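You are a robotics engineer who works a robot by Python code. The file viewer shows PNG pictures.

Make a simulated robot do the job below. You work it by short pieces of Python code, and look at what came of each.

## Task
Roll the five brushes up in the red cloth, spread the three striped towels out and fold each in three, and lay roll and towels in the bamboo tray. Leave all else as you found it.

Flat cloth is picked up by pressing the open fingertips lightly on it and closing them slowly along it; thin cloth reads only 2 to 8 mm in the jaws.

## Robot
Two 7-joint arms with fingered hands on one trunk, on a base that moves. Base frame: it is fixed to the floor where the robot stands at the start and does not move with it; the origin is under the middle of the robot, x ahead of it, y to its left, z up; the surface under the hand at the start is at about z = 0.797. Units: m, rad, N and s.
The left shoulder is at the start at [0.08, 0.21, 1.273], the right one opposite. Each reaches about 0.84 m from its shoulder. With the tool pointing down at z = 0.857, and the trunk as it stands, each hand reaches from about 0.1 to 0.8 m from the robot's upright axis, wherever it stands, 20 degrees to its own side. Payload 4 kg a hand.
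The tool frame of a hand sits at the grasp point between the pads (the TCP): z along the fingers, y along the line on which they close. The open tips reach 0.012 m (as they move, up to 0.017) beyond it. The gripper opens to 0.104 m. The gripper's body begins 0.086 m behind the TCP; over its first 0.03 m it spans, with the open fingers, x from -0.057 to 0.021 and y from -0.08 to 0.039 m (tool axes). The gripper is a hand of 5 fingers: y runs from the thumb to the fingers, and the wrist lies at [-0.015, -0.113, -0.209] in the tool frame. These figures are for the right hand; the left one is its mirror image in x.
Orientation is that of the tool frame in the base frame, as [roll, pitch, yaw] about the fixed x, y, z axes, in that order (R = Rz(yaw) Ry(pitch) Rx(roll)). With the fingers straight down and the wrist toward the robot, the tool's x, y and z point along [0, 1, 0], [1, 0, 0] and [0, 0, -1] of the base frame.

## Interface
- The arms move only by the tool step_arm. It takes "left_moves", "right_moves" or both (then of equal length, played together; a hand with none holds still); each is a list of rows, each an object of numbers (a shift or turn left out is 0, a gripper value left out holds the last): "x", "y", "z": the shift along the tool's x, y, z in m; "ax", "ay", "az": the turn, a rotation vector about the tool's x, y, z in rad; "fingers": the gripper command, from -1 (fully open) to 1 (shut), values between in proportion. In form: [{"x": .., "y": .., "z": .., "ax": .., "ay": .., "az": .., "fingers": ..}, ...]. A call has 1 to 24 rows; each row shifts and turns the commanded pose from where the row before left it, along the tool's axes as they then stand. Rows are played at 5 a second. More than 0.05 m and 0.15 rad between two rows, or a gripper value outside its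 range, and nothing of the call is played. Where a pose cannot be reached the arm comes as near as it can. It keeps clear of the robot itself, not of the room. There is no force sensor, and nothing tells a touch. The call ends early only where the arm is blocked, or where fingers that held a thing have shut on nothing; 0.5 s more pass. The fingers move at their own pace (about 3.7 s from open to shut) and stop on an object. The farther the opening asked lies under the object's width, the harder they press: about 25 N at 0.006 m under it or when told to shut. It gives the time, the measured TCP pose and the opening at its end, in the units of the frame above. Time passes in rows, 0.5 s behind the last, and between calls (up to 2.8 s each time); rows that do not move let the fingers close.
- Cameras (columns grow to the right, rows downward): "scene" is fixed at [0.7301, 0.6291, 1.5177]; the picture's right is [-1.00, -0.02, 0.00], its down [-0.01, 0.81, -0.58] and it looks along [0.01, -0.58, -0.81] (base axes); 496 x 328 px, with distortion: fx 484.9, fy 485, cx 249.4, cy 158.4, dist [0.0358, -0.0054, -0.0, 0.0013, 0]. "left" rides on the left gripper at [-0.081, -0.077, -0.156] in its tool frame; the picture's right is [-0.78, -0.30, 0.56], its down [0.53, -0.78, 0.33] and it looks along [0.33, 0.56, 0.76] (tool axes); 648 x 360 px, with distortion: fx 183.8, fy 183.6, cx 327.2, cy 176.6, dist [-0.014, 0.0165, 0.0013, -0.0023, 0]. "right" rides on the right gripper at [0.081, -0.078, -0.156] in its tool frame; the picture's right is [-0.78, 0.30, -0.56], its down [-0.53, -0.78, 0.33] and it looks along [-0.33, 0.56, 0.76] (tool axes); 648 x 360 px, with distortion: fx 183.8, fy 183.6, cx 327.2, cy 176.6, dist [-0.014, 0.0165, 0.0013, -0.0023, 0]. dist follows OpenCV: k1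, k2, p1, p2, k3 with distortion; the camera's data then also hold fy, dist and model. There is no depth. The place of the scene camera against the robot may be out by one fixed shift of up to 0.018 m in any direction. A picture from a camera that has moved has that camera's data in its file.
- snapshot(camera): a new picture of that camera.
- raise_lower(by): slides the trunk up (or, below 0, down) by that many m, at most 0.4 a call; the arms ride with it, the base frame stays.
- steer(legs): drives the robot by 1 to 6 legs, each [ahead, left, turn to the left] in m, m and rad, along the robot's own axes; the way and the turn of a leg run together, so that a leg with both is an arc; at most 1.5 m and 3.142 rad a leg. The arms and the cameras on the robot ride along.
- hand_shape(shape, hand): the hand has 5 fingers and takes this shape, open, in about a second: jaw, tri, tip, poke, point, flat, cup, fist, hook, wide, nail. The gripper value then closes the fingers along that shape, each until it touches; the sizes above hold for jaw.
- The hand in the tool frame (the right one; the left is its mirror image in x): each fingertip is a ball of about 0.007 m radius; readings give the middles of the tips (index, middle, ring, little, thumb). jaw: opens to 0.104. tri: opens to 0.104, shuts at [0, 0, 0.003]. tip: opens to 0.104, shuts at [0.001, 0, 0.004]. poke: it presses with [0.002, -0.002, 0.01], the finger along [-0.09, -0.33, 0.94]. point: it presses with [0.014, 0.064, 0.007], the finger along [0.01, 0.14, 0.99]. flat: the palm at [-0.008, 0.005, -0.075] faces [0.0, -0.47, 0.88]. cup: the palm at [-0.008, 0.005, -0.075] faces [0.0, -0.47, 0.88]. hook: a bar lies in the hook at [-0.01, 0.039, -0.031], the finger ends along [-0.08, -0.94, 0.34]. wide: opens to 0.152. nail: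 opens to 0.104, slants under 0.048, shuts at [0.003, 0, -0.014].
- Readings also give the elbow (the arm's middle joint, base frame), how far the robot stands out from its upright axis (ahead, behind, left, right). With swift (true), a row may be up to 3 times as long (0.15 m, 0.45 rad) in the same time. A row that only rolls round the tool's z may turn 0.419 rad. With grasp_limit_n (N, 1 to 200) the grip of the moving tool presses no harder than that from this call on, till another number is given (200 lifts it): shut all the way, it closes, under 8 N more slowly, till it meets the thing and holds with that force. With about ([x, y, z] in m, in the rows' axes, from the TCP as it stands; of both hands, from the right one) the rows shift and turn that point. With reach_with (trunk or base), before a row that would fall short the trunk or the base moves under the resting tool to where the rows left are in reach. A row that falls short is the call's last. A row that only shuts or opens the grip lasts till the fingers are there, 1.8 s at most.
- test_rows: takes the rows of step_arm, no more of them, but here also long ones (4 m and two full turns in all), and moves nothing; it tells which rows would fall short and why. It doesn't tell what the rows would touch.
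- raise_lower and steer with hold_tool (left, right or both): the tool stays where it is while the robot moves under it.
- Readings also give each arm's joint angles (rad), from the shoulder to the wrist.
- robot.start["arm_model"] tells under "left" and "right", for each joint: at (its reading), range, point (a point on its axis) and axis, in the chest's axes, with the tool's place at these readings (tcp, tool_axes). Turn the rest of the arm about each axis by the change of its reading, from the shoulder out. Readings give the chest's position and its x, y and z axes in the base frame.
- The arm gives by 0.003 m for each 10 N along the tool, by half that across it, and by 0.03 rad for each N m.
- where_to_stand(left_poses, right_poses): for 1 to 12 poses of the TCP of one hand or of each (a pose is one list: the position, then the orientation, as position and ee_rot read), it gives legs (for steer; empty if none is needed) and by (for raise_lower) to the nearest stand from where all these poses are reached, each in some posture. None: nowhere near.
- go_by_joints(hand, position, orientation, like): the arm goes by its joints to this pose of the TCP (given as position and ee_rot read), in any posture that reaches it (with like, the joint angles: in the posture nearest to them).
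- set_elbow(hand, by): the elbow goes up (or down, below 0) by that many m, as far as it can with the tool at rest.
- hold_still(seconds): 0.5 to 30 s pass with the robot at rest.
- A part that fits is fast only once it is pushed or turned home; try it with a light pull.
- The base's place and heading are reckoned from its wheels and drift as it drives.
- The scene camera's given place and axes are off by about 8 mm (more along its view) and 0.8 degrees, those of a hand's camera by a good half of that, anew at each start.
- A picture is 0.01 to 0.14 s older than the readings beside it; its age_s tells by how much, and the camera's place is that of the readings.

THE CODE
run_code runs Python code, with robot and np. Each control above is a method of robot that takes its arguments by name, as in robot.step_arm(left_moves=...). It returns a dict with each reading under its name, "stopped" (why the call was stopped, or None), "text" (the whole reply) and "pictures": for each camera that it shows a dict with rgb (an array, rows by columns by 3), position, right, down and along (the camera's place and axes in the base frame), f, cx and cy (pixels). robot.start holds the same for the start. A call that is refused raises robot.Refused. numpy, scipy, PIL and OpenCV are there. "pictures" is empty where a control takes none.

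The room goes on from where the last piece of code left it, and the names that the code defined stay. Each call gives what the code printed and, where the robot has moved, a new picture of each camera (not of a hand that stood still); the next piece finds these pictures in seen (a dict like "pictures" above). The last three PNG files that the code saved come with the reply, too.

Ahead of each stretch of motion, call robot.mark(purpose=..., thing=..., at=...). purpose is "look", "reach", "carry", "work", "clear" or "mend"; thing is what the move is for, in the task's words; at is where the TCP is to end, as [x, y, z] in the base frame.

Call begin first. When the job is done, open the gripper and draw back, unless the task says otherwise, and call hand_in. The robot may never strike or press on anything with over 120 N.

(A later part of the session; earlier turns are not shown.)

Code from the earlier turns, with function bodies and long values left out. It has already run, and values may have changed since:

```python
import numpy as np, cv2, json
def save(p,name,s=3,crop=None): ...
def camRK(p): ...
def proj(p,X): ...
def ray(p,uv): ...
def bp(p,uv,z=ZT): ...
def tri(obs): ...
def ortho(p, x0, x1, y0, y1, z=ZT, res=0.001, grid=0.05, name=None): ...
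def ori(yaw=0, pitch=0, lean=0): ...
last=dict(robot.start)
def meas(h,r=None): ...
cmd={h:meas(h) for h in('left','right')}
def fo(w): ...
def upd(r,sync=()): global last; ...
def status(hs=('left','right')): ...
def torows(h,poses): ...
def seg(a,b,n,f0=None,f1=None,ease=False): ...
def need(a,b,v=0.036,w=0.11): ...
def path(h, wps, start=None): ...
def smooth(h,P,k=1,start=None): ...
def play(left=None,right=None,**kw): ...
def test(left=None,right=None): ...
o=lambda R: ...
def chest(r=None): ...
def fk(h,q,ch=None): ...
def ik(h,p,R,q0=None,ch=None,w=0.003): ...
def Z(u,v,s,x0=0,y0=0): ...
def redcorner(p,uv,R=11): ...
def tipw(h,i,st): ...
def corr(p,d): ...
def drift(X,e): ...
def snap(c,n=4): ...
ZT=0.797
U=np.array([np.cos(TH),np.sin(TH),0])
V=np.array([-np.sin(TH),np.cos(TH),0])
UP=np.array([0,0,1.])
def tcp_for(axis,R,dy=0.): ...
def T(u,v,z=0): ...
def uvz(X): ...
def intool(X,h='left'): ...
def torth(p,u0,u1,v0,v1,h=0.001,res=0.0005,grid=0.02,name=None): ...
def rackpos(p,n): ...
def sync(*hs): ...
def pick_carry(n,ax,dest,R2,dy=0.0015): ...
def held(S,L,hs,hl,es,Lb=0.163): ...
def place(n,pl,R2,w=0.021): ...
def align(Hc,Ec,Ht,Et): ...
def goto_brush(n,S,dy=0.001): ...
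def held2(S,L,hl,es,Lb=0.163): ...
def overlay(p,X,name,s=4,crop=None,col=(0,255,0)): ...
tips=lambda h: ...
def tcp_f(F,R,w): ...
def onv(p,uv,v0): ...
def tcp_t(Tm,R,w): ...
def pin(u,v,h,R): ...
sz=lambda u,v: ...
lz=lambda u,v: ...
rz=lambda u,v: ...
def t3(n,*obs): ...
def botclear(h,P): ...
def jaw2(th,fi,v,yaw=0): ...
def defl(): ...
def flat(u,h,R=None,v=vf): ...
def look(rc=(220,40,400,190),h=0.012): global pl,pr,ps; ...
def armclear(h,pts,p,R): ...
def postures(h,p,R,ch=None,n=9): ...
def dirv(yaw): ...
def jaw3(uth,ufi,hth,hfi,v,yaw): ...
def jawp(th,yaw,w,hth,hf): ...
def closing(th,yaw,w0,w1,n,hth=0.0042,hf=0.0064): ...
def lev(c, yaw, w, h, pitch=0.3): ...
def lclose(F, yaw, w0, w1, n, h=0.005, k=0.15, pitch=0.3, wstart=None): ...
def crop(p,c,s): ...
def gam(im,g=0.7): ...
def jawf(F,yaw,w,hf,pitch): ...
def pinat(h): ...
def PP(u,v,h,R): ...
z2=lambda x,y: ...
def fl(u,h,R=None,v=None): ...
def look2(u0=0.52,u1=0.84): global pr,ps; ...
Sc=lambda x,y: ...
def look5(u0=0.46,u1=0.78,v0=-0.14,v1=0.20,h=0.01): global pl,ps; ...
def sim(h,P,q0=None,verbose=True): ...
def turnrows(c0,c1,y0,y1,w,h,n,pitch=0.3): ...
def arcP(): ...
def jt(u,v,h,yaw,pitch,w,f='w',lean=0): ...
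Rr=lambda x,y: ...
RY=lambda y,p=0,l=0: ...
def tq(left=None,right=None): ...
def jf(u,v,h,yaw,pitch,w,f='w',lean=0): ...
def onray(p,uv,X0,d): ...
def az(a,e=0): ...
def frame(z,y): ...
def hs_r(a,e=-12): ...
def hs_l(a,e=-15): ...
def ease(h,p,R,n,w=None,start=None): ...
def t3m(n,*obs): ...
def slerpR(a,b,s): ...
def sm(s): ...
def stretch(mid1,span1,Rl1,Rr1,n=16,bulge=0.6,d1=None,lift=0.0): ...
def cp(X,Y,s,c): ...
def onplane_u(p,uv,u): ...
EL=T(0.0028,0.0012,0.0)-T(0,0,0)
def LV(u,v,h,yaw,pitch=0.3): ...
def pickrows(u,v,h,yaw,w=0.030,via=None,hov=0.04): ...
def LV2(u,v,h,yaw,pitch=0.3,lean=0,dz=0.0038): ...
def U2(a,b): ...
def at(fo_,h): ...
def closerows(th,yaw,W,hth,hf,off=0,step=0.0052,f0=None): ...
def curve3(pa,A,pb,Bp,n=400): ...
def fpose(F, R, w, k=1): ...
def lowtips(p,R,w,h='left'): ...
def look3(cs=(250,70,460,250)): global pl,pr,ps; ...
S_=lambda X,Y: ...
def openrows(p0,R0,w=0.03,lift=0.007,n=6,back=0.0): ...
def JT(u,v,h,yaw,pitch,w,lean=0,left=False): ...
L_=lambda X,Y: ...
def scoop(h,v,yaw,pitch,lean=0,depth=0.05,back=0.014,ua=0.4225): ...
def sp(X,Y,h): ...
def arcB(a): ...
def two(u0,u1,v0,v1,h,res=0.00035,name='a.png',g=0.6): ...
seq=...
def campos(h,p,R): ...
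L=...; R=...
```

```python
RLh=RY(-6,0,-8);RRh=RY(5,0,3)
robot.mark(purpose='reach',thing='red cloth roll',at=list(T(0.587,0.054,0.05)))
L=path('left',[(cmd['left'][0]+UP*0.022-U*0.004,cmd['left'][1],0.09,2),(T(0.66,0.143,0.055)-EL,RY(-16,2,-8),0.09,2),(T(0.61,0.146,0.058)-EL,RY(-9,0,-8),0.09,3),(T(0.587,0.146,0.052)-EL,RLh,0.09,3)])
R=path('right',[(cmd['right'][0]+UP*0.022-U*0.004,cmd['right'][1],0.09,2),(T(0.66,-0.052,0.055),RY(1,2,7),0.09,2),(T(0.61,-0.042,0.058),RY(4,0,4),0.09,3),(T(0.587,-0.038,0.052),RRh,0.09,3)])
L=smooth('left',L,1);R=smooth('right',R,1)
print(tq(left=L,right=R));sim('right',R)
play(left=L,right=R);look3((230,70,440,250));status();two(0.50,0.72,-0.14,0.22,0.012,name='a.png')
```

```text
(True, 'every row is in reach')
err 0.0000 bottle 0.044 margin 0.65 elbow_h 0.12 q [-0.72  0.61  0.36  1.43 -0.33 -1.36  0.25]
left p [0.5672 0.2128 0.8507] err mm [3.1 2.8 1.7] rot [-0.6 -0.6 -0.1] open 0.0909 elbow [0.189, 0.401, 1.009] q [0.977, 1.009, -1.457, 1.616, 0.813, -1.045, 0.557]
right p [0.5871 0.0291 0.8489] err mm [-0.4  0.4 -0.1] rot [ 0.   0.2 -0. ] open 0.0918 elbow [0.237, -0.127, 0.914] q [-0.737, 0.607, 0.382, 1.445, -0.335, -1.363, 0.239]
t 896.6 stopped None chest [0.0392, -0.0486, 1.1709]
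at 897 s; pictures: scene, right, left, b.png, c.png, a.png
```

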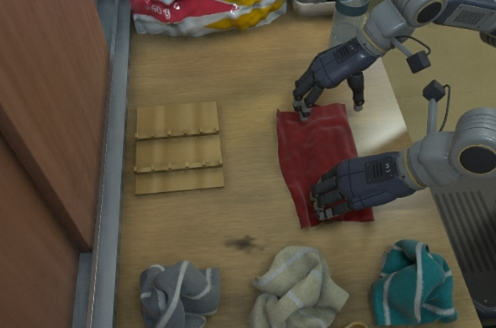

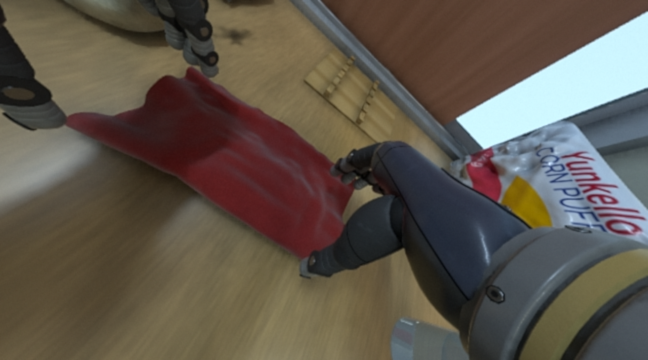

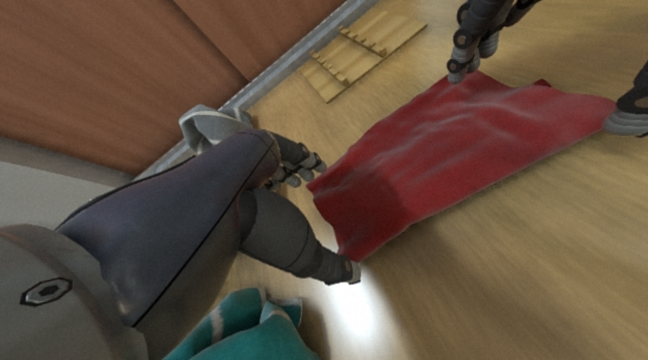

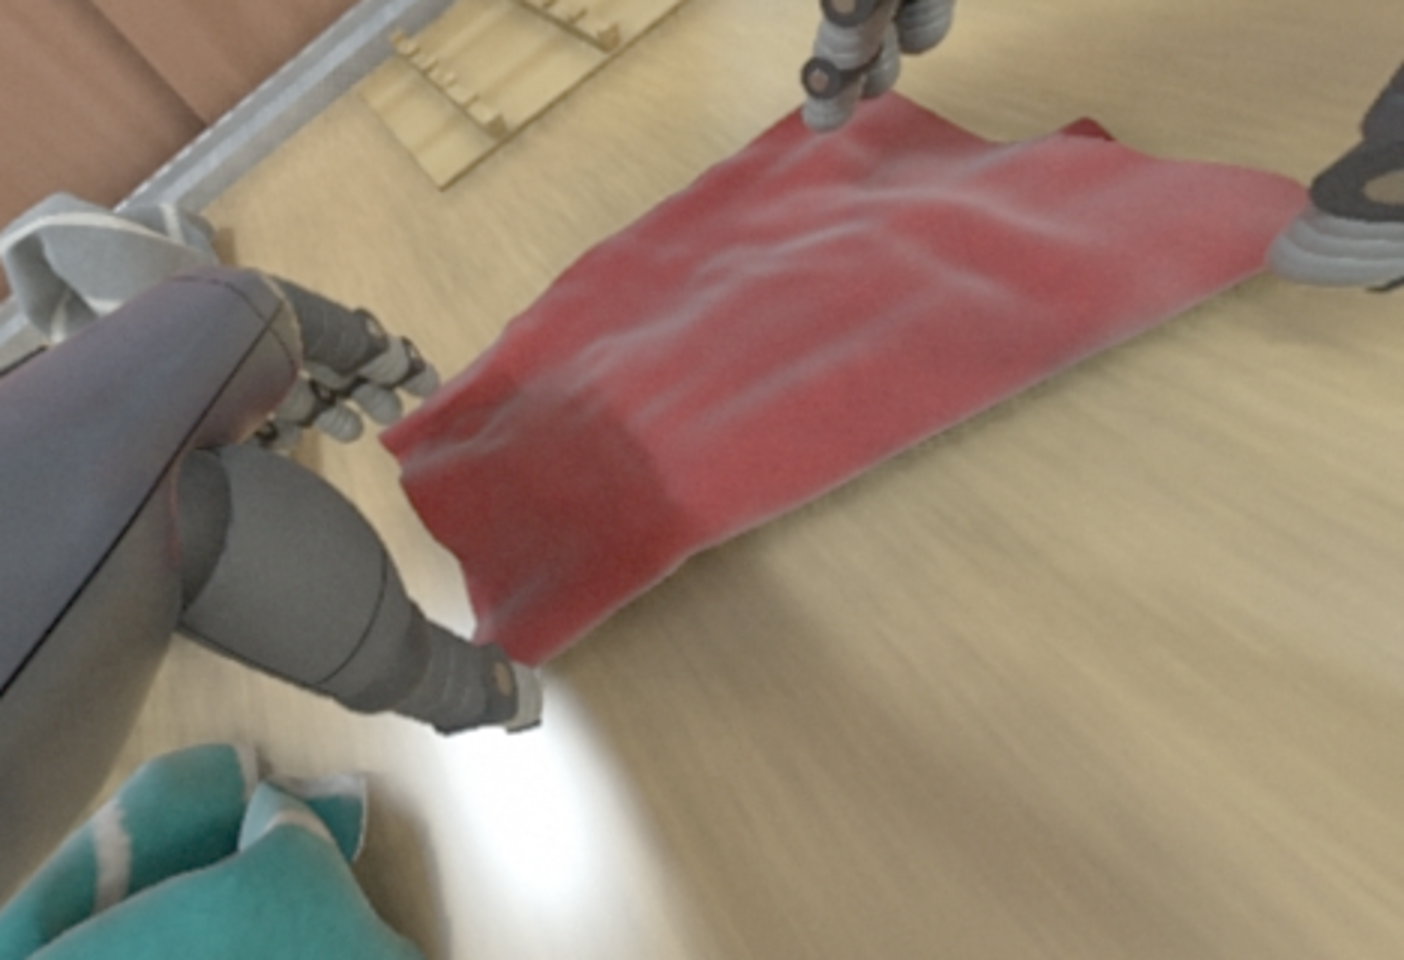

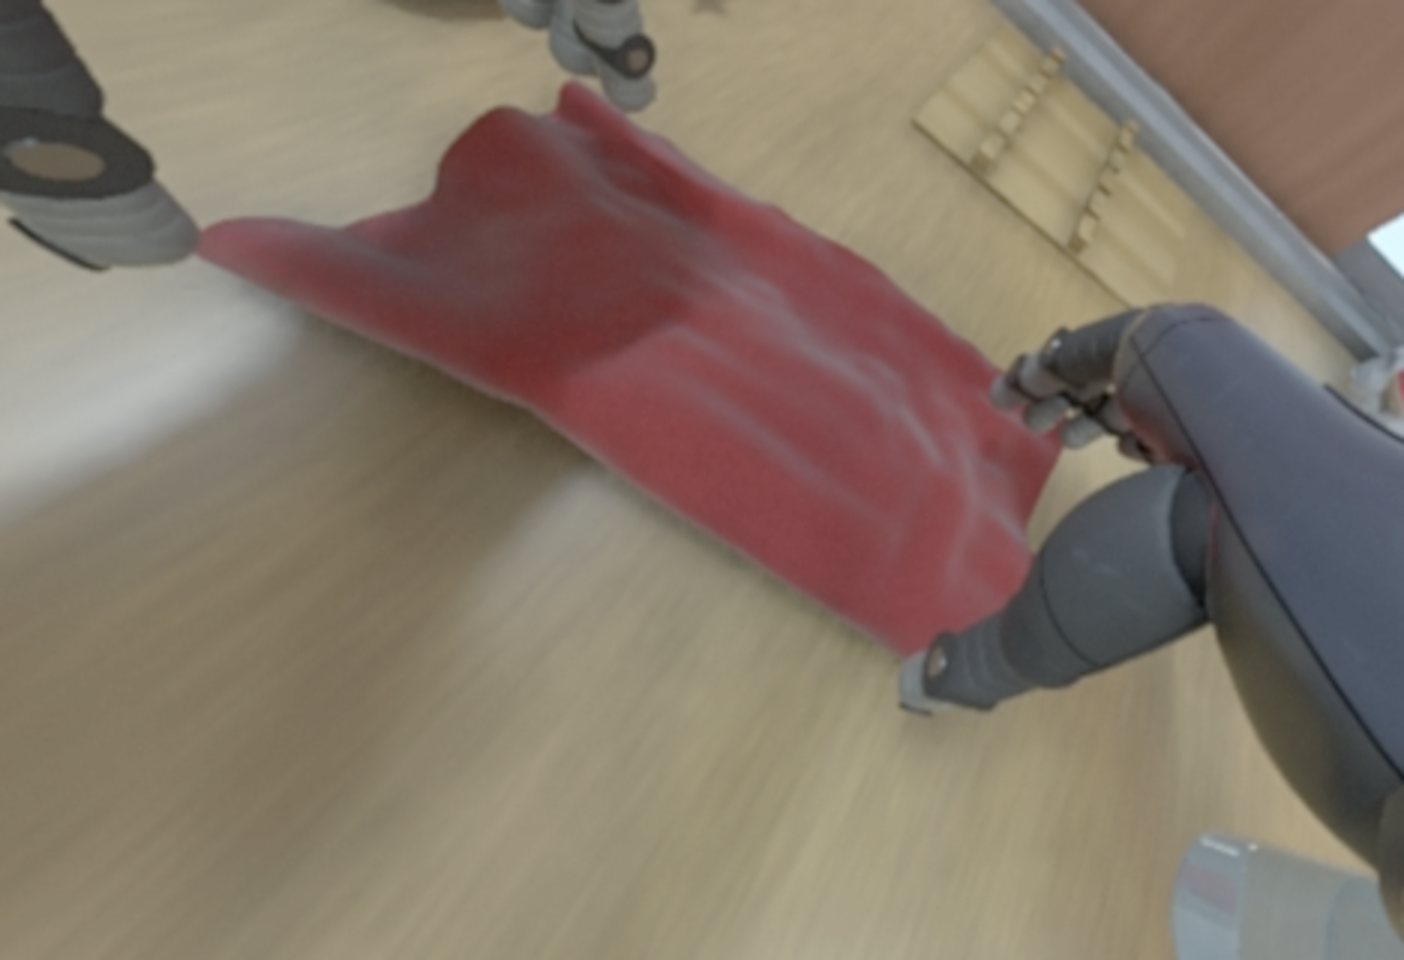

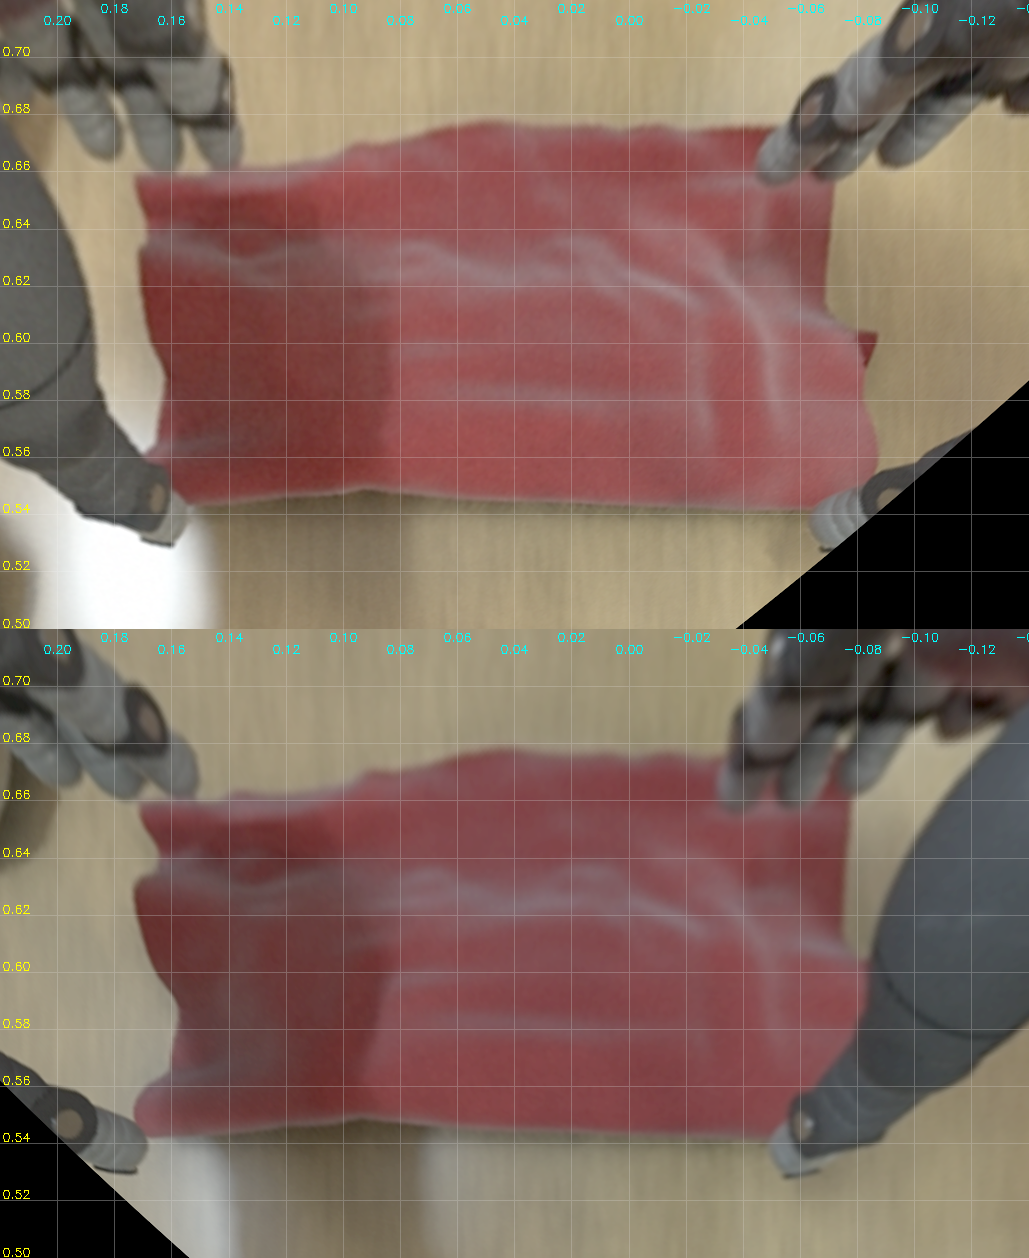

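```python
print(last['left_fingertips'],last['right_fingertips'])
def symclose(h,u,v,yaw,lean,W,hth,hf,n=None,step=0.0052):
    P=[];w=W;lf=h=='left'
    while True:
        D=w+0.0146;pt=np.degrees(np.arcsin((hf-hth+0.001)/max(D,0.025)));R_=RY(yaw,pt,lean)
        th=R_@np.array([0,-(w/2+0.0078),0.003])
        p=T(u,v,hth-th[2])-(EL if lf else 0)
        P.append((p,R_,fo(w) if w>0.0125 else 1.0))
        if w<=0: break
        w=max(0,w-step)
    return P
CL=symclose('left',0.590,0.142,-6,-6,0.095,0.0055,0.0072);CR=symclose('right',0.583,-0.034,6,4,0.085,0.0078,0.0088)
L=path('left',[(CL[0][0]+UP*0.012,CL[0][1],0.095,3),(CL[0][0],CL[0][1],0.095,2)])+CL[1:]
R=path('right',[(CR[0][0]+UP*0.012,CR[0][1],0.085,3),(CR[0][0],CR[0][1],0.085,2)])+[CR[0]]*2+CR[1:]
print(len(L),len(R),tq(left=L,right=R));sim('right',R)
print((uvz(campos('left',*L[-1][:2]))-uvz(campos('right',*R[-1][:2]))).round(3))
print(uvz(L[4][0]).round(4),uvz(L[-1][0]).round(4),uvz(R[4][0]).round(4),uvz(R[-1][0]).round(4))
```

```text
[[-0.0064, 0.0523, 0.0041], [0.0112, 0.0521, 0.0038], [0.0287, 0.0525, 0.0004], [0.0434, 0.0526, -0.0162], [0.0003, -0.0528, 0.0032]] [[0.0063, 0.0512, 0.0041], [-0.0105, 0.0519, 0.0034], [-0.0265, 0.0513, 0.0005], [-0.0429, 0.0516, -0.0159], [-0.0006, -0.0523, 0.0037]]
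24 24 (True, 'every row is in reach')
err 0.0000 bottle 0.091 margin 0.68 elbow_h 0.10 q [-0.76  0.48  0.39  1.44 -0.31 -1.16  0.29]
[ 0.     0.061 -0.002]
[0.5872 0.1408 0.0098] [0.5872 0.1408 0.0093] [ 0.583  -0.034   0.0118] [ 0.583  -0.034   0.0114]
at 897 s; pictures: scene
```

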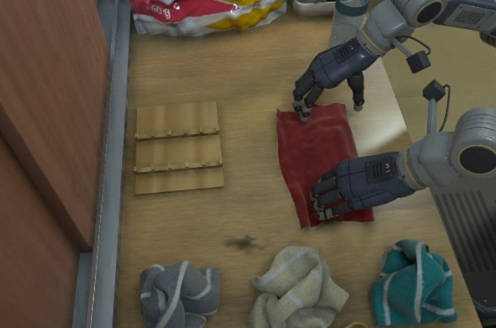

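```python
robot.mark(purpose='reach',thing='red cloth roll',at=list(T(0.587,0.054,0.011)))
play(left=L,right=R,grasp_limit_n=12);look3((230,70,440,250));status()
print([uvz(t).round(4) for t in tips('left')]);print([uvz(t).round(4) for t in tips('right')])
```

```text
left p [0.57   0.2083 0.8092] err mm [2.5 1.9 2.9] rot [-0.2 -0.4 -0.1] open 0.0189 elbow [0.169, 0.387, 0.981] q [1.028, 0.881, -1.559, 1.602, 0.592, -0.883, 0.585]
right p [0.5823 0.0323 0.8107] err mm [-0.8  0.1  2.3] rot [-0.2  0.3  0. ] open 0.0252 elbow [0.211, -0.152, 0.896] q [-0.761, 0.475, 0.38, 1.449, -0.304, -1.166, 0.29]
t 901.8 stopped None chest [0.0376, -0.0491, 1.1715]
[array([0.6094, 0.134 , 0.0103]), array([0.6062, 0.1509, 0.01  ]), array([0.6054, 0.1676, 0.01  ]), array([0.6076, 0.185 , 0.0204]), array([0.577 , 0.1435, 0.0078])]
[array([ 0.6039, -0.0259,  0.0122]), array([ 0.6045, -0.0423,  0.011 ]), array([ 0.601, -0.058,  0.012]), array([ 0.6035, -0.076 ,  0.0242]), array([ 0.5675, -0.034 ,  0.0105])]
at 903 s; pictures: scene, right, left, a.png, b.png, c.png
```

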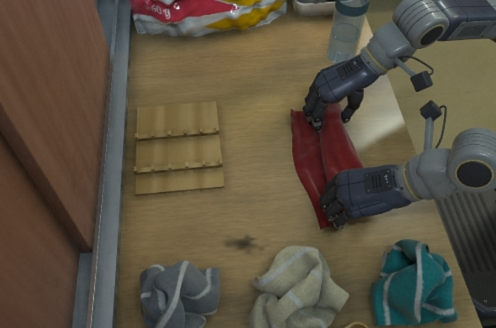

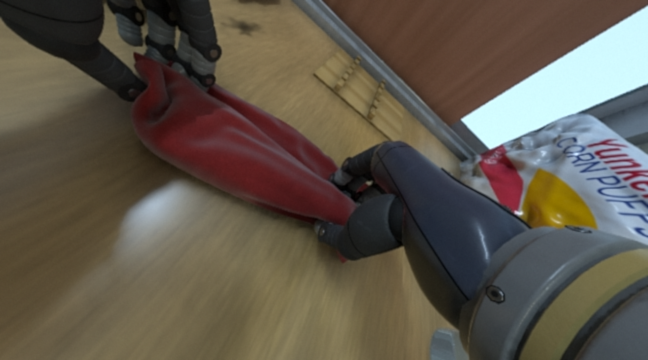

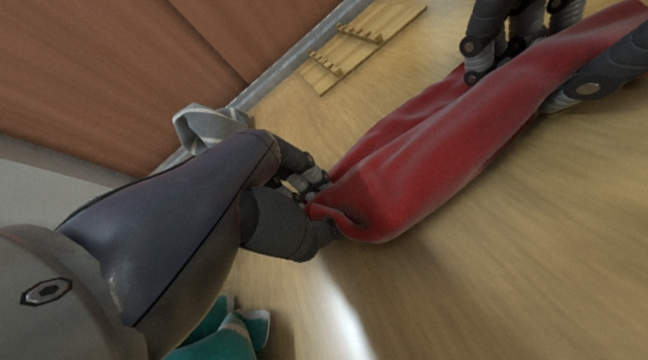

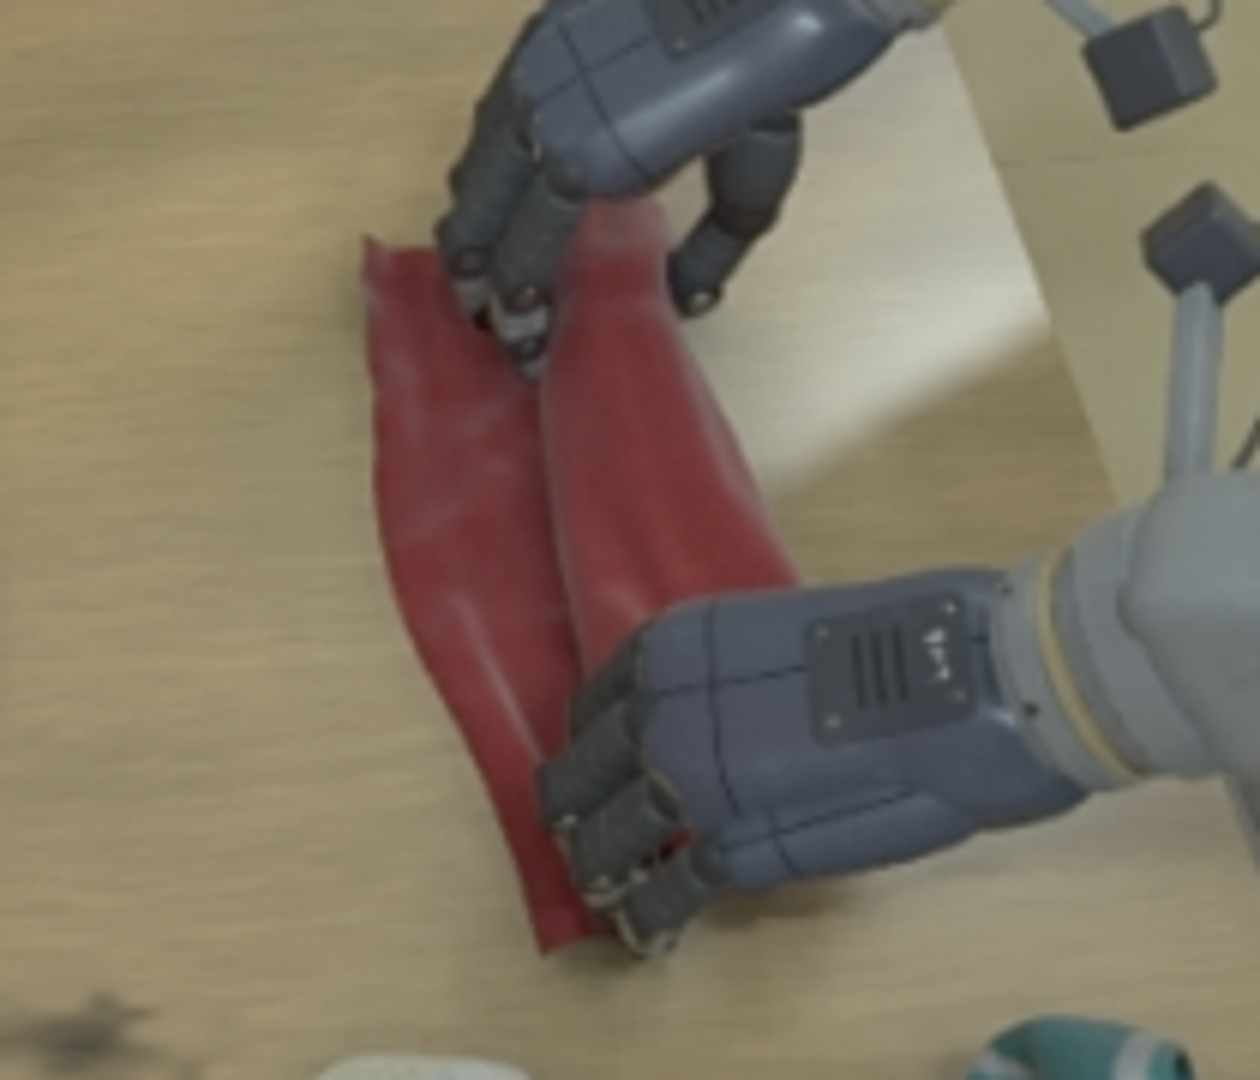

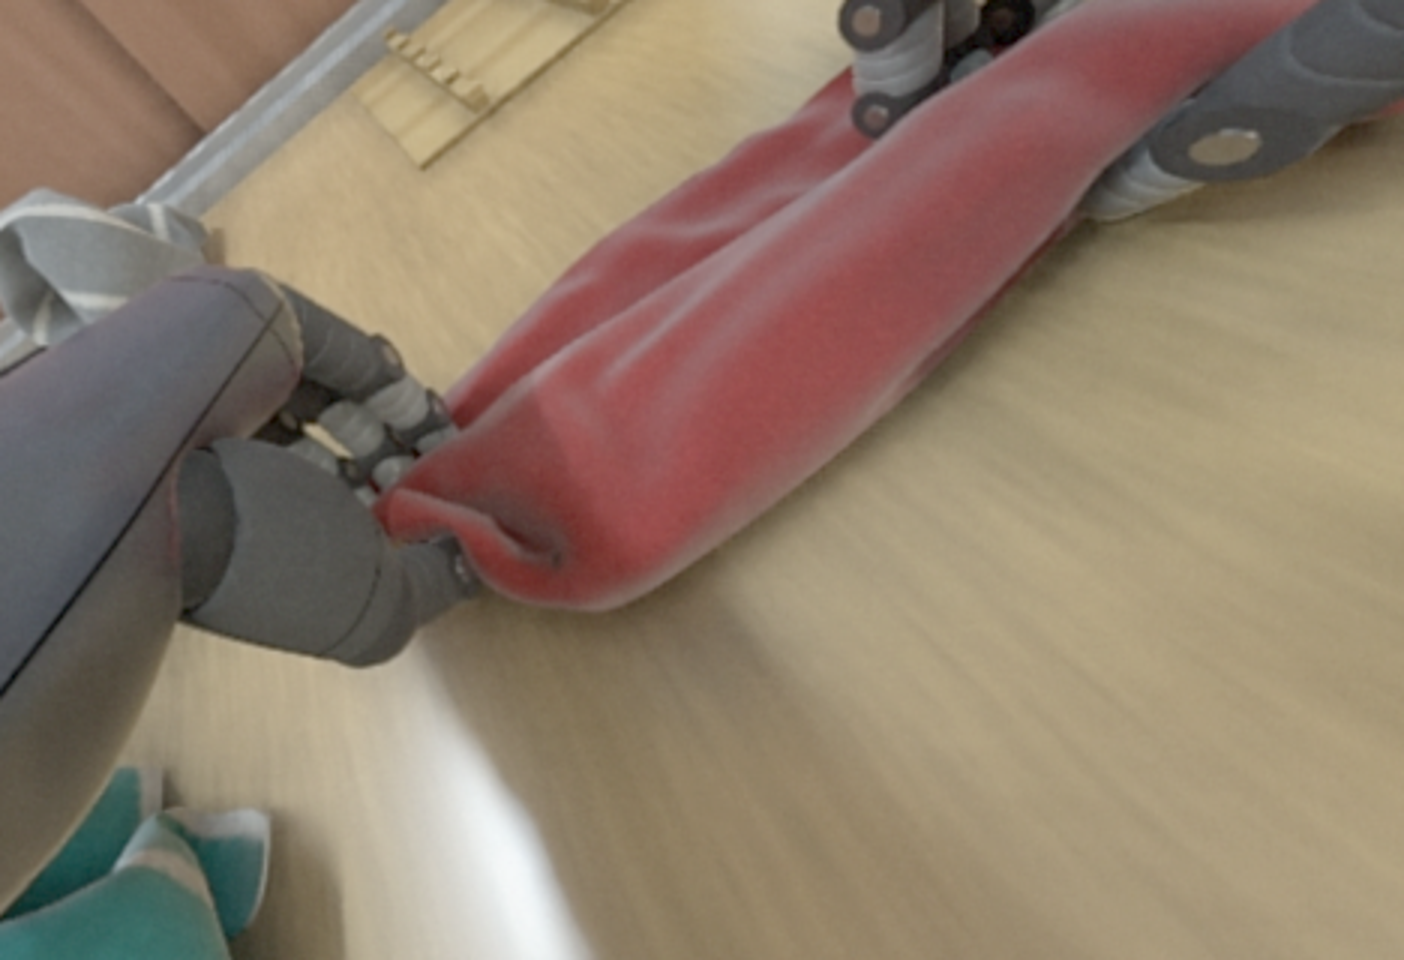

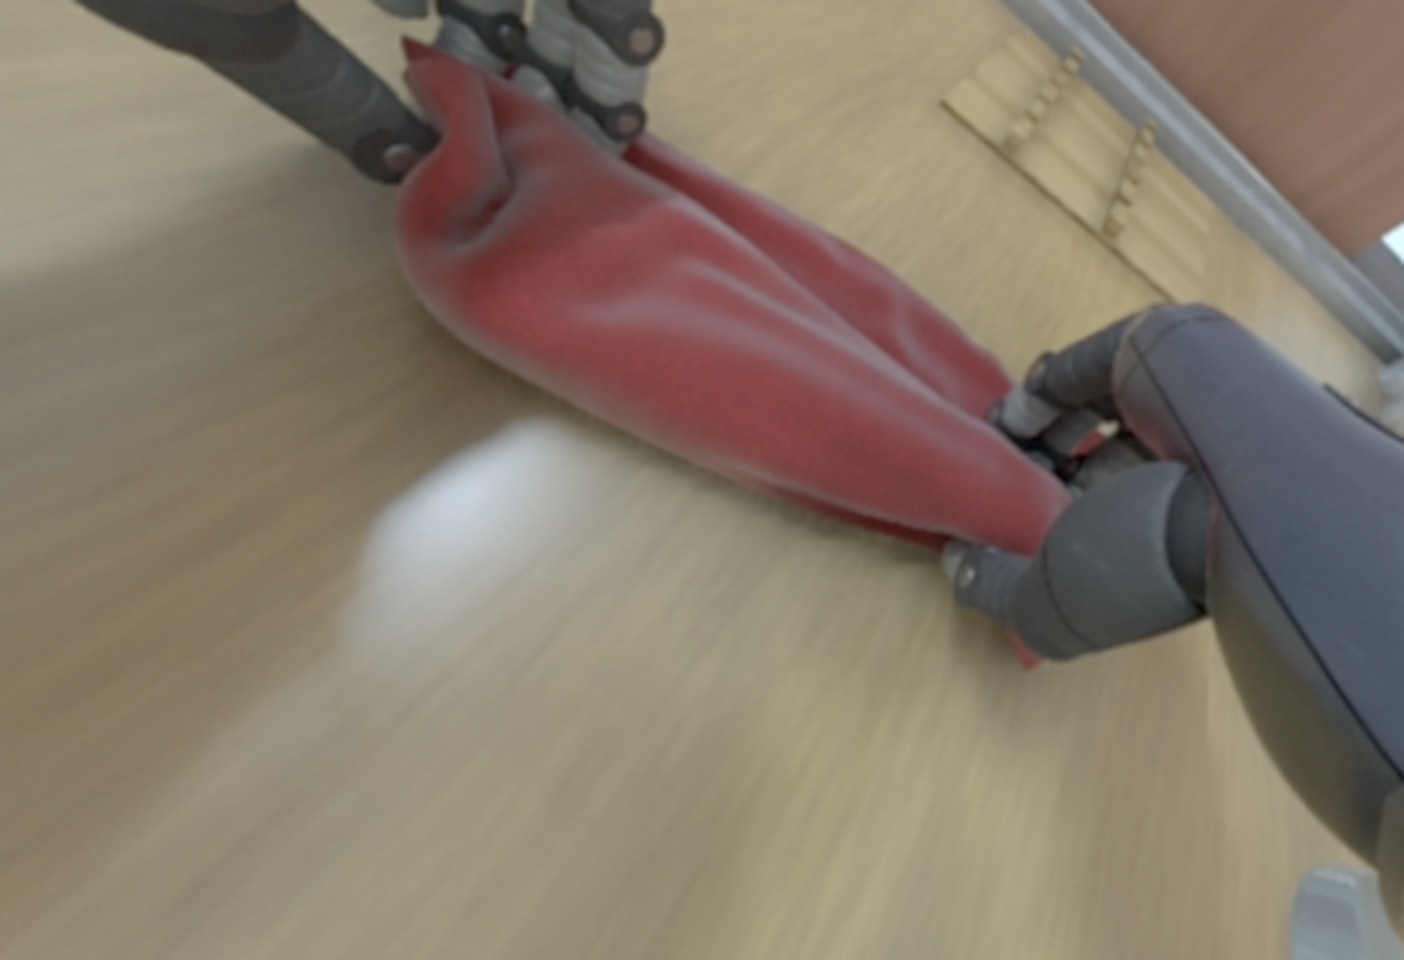

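```python
robot.mark(purpose='carry',thing='red cloth roll',at=list(T(0.587,0.054,0.043)))
L=[];R=[]
for dh in (0.002,0.004,0.008,0.014,0.021,0.027,0.031):
    L.append((cmd['left'][0]+UP*dh*1.15+V*dh*0.05,cmd['left'][1],1.0));R.append((cmd['right'][0]+UP*dh,cmd['right'][1],1.0))
play(left=L,right=R,grasp_limit_n=16);look3((230,70,440,250));status()
```

```text
left p [0.5701 0.211  0.8434] err mm [2.8 3.1 1.4] rot [-0.2 -0.4 -0.1] open 0.0066 elbow [0.174, 0.397, 0.996] q [1.025, 0.949, -1.515, 1.665, 0.653, -0.958, 0.599]
right p [0.5826 0.032  0.839 ] err mm [-0.5 -0.2 -0.4] rot [ 0.1  0.1 -0.1] open 0.0159 elbow [0.2201, -0.144, 0.901] q [-0.754, 0.517, 0.37, 1.499, -0.309, -1.258, 0.264]
t 904.6 stopped None chest [0.0391, -0.0487, 1.1712]
at 905 s; pictures: scene, right, left, a.png, b.png, c.png
```

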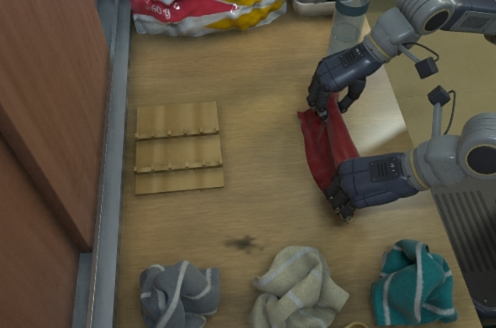

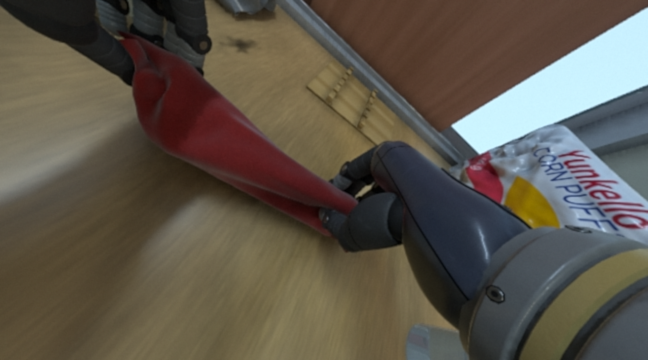

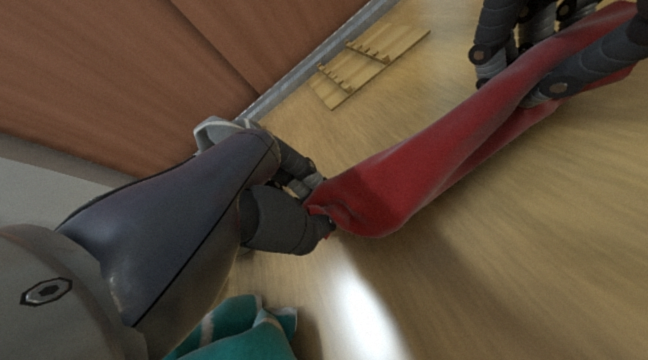

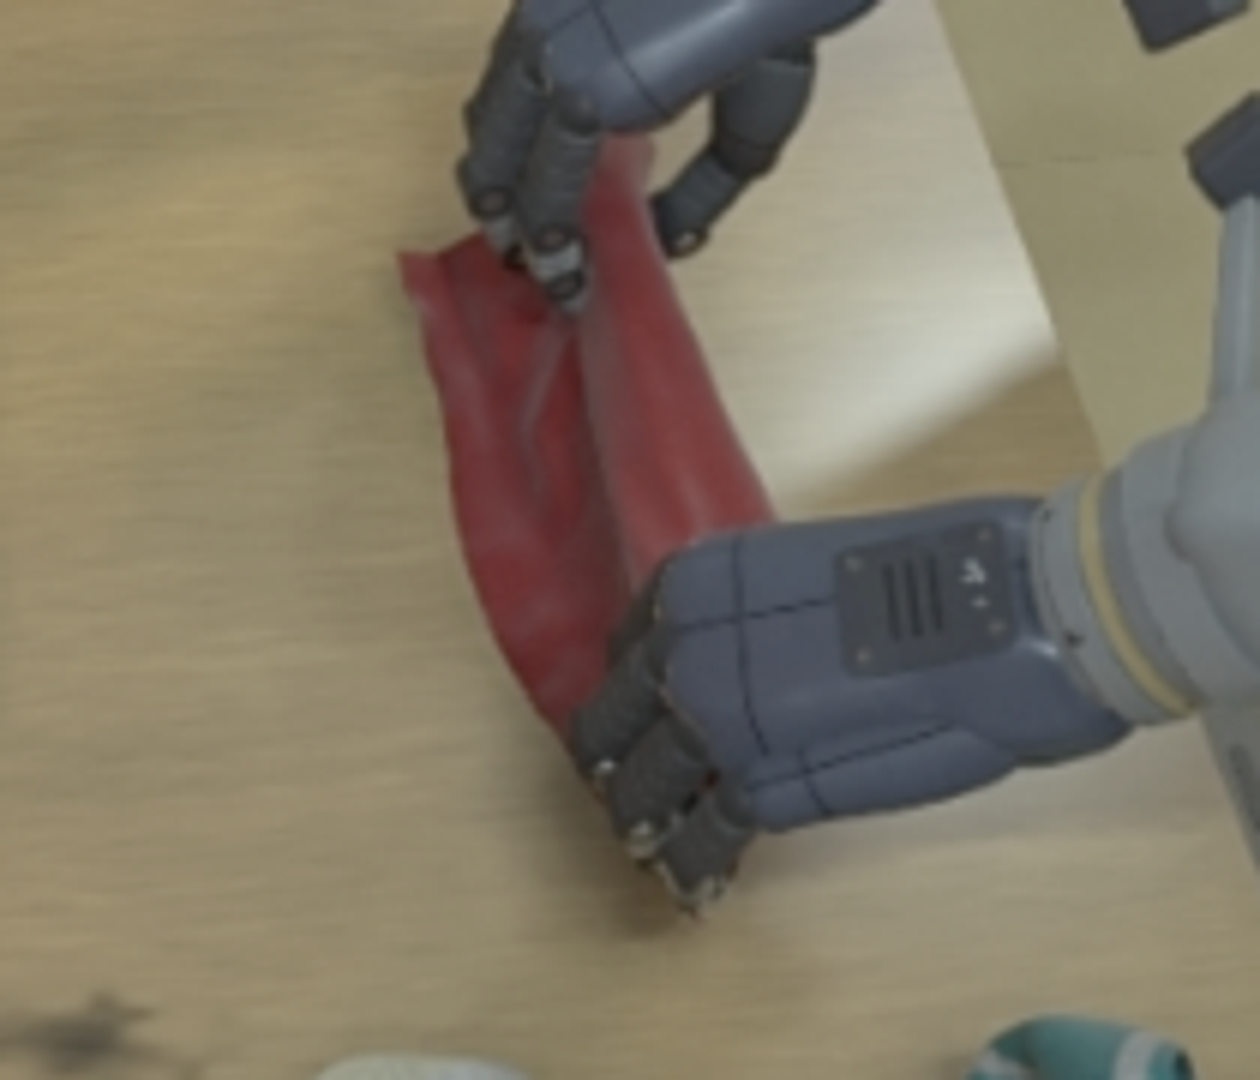

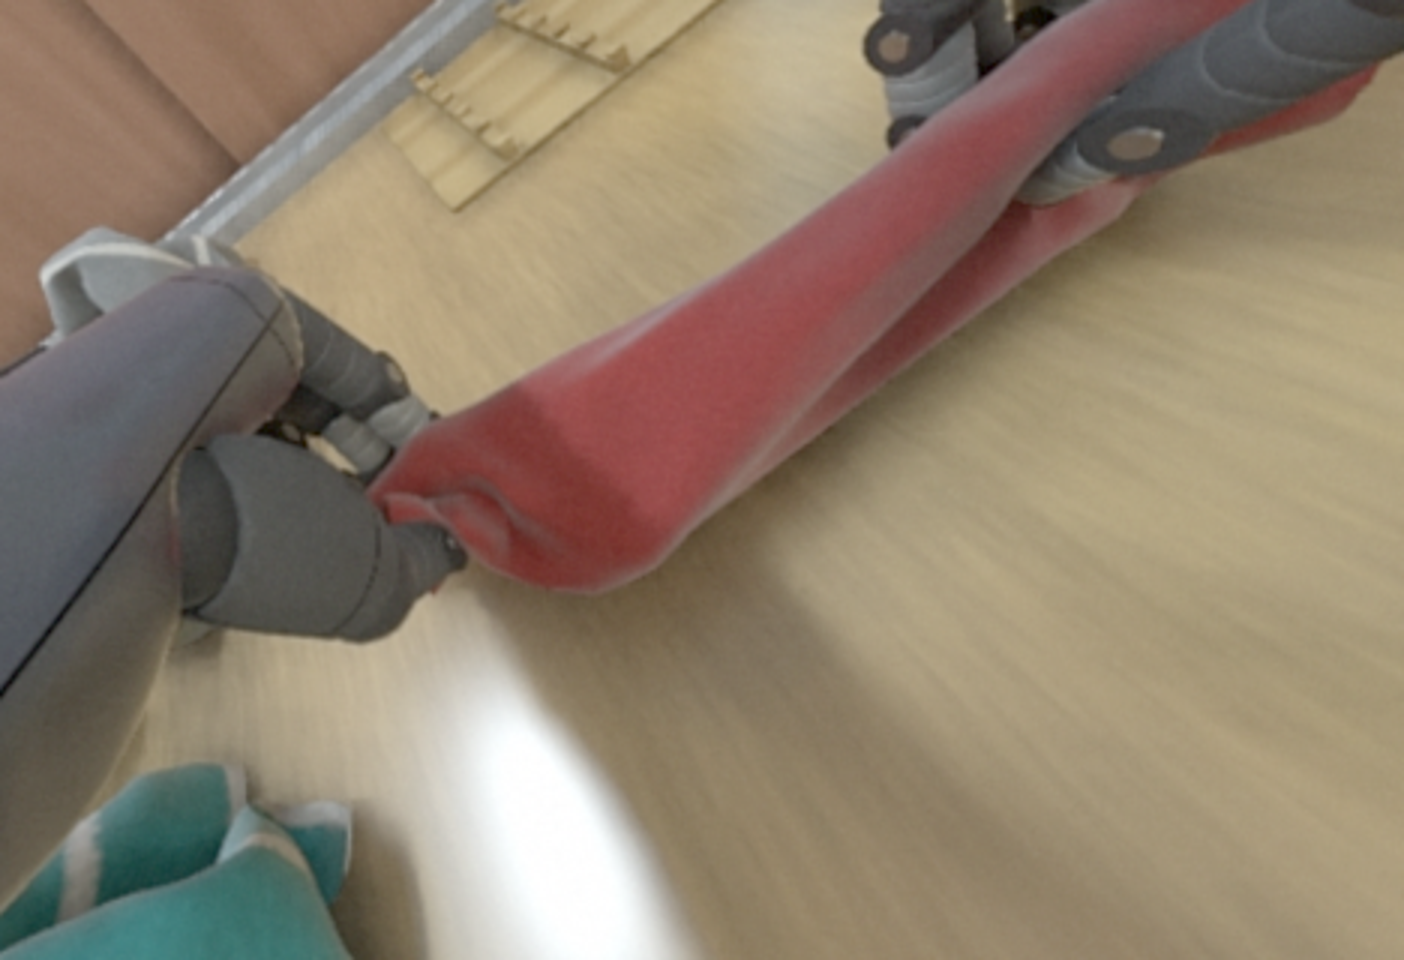

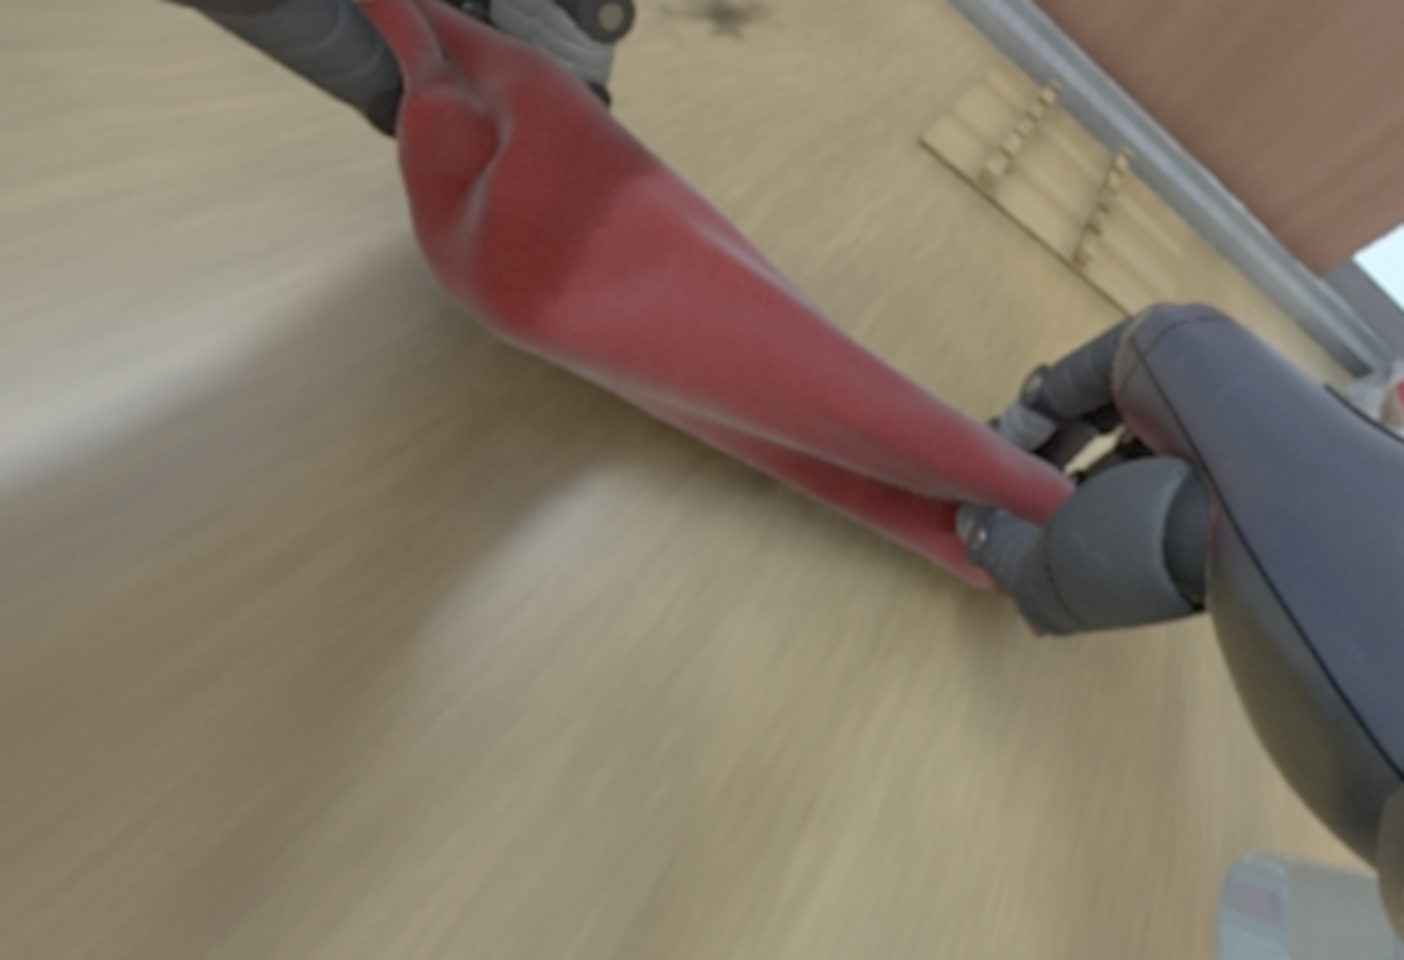

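```python
robot.mark(purpose='carry',thing='red cloth roll',at=list(T(0.587,0.054,0.10)))
pL=cmd['left'][0].copy();pR=cmd['right'][0].copy();pL[2]=ZT+0.094;pR[2]=ZT+0.100
L=ease('left',pL,cmd['left'][1],6);R=ease('right',pR,cmd['right'][1],6)
print(tq(left=L,right=R))
play(left=L,right=R);look3((230,50,440,230));status()
```

```text
(True, 'every row is in reach')
left p [0.5699 0.2106 0.8926] err mm [2.6 2.7 1.6] rot [-0.2 -0.4  0. ] open 0.0045 elbow [0.187, 0.408, 1.018] q [0.998, 1.045, -1.435, 1.73, 0.744, -1.065, 0.621]
right p [0.5828 0.0315 0.8971] err mm [-0.3 -0.7  0.1] rot [ 0.1  0.1 -0.1] open 0.0078 elbow [0.238, -0.121, 0.917] q [-0.759, 0.628, 0.38, 1.567, -0.339, -1.419, 0.204]
t 906.9 stopped None chest [0.0392, -0.0487, 1.1709]
at 907 s; pictures: scene, right, left, a.png, b.png, c.png
```

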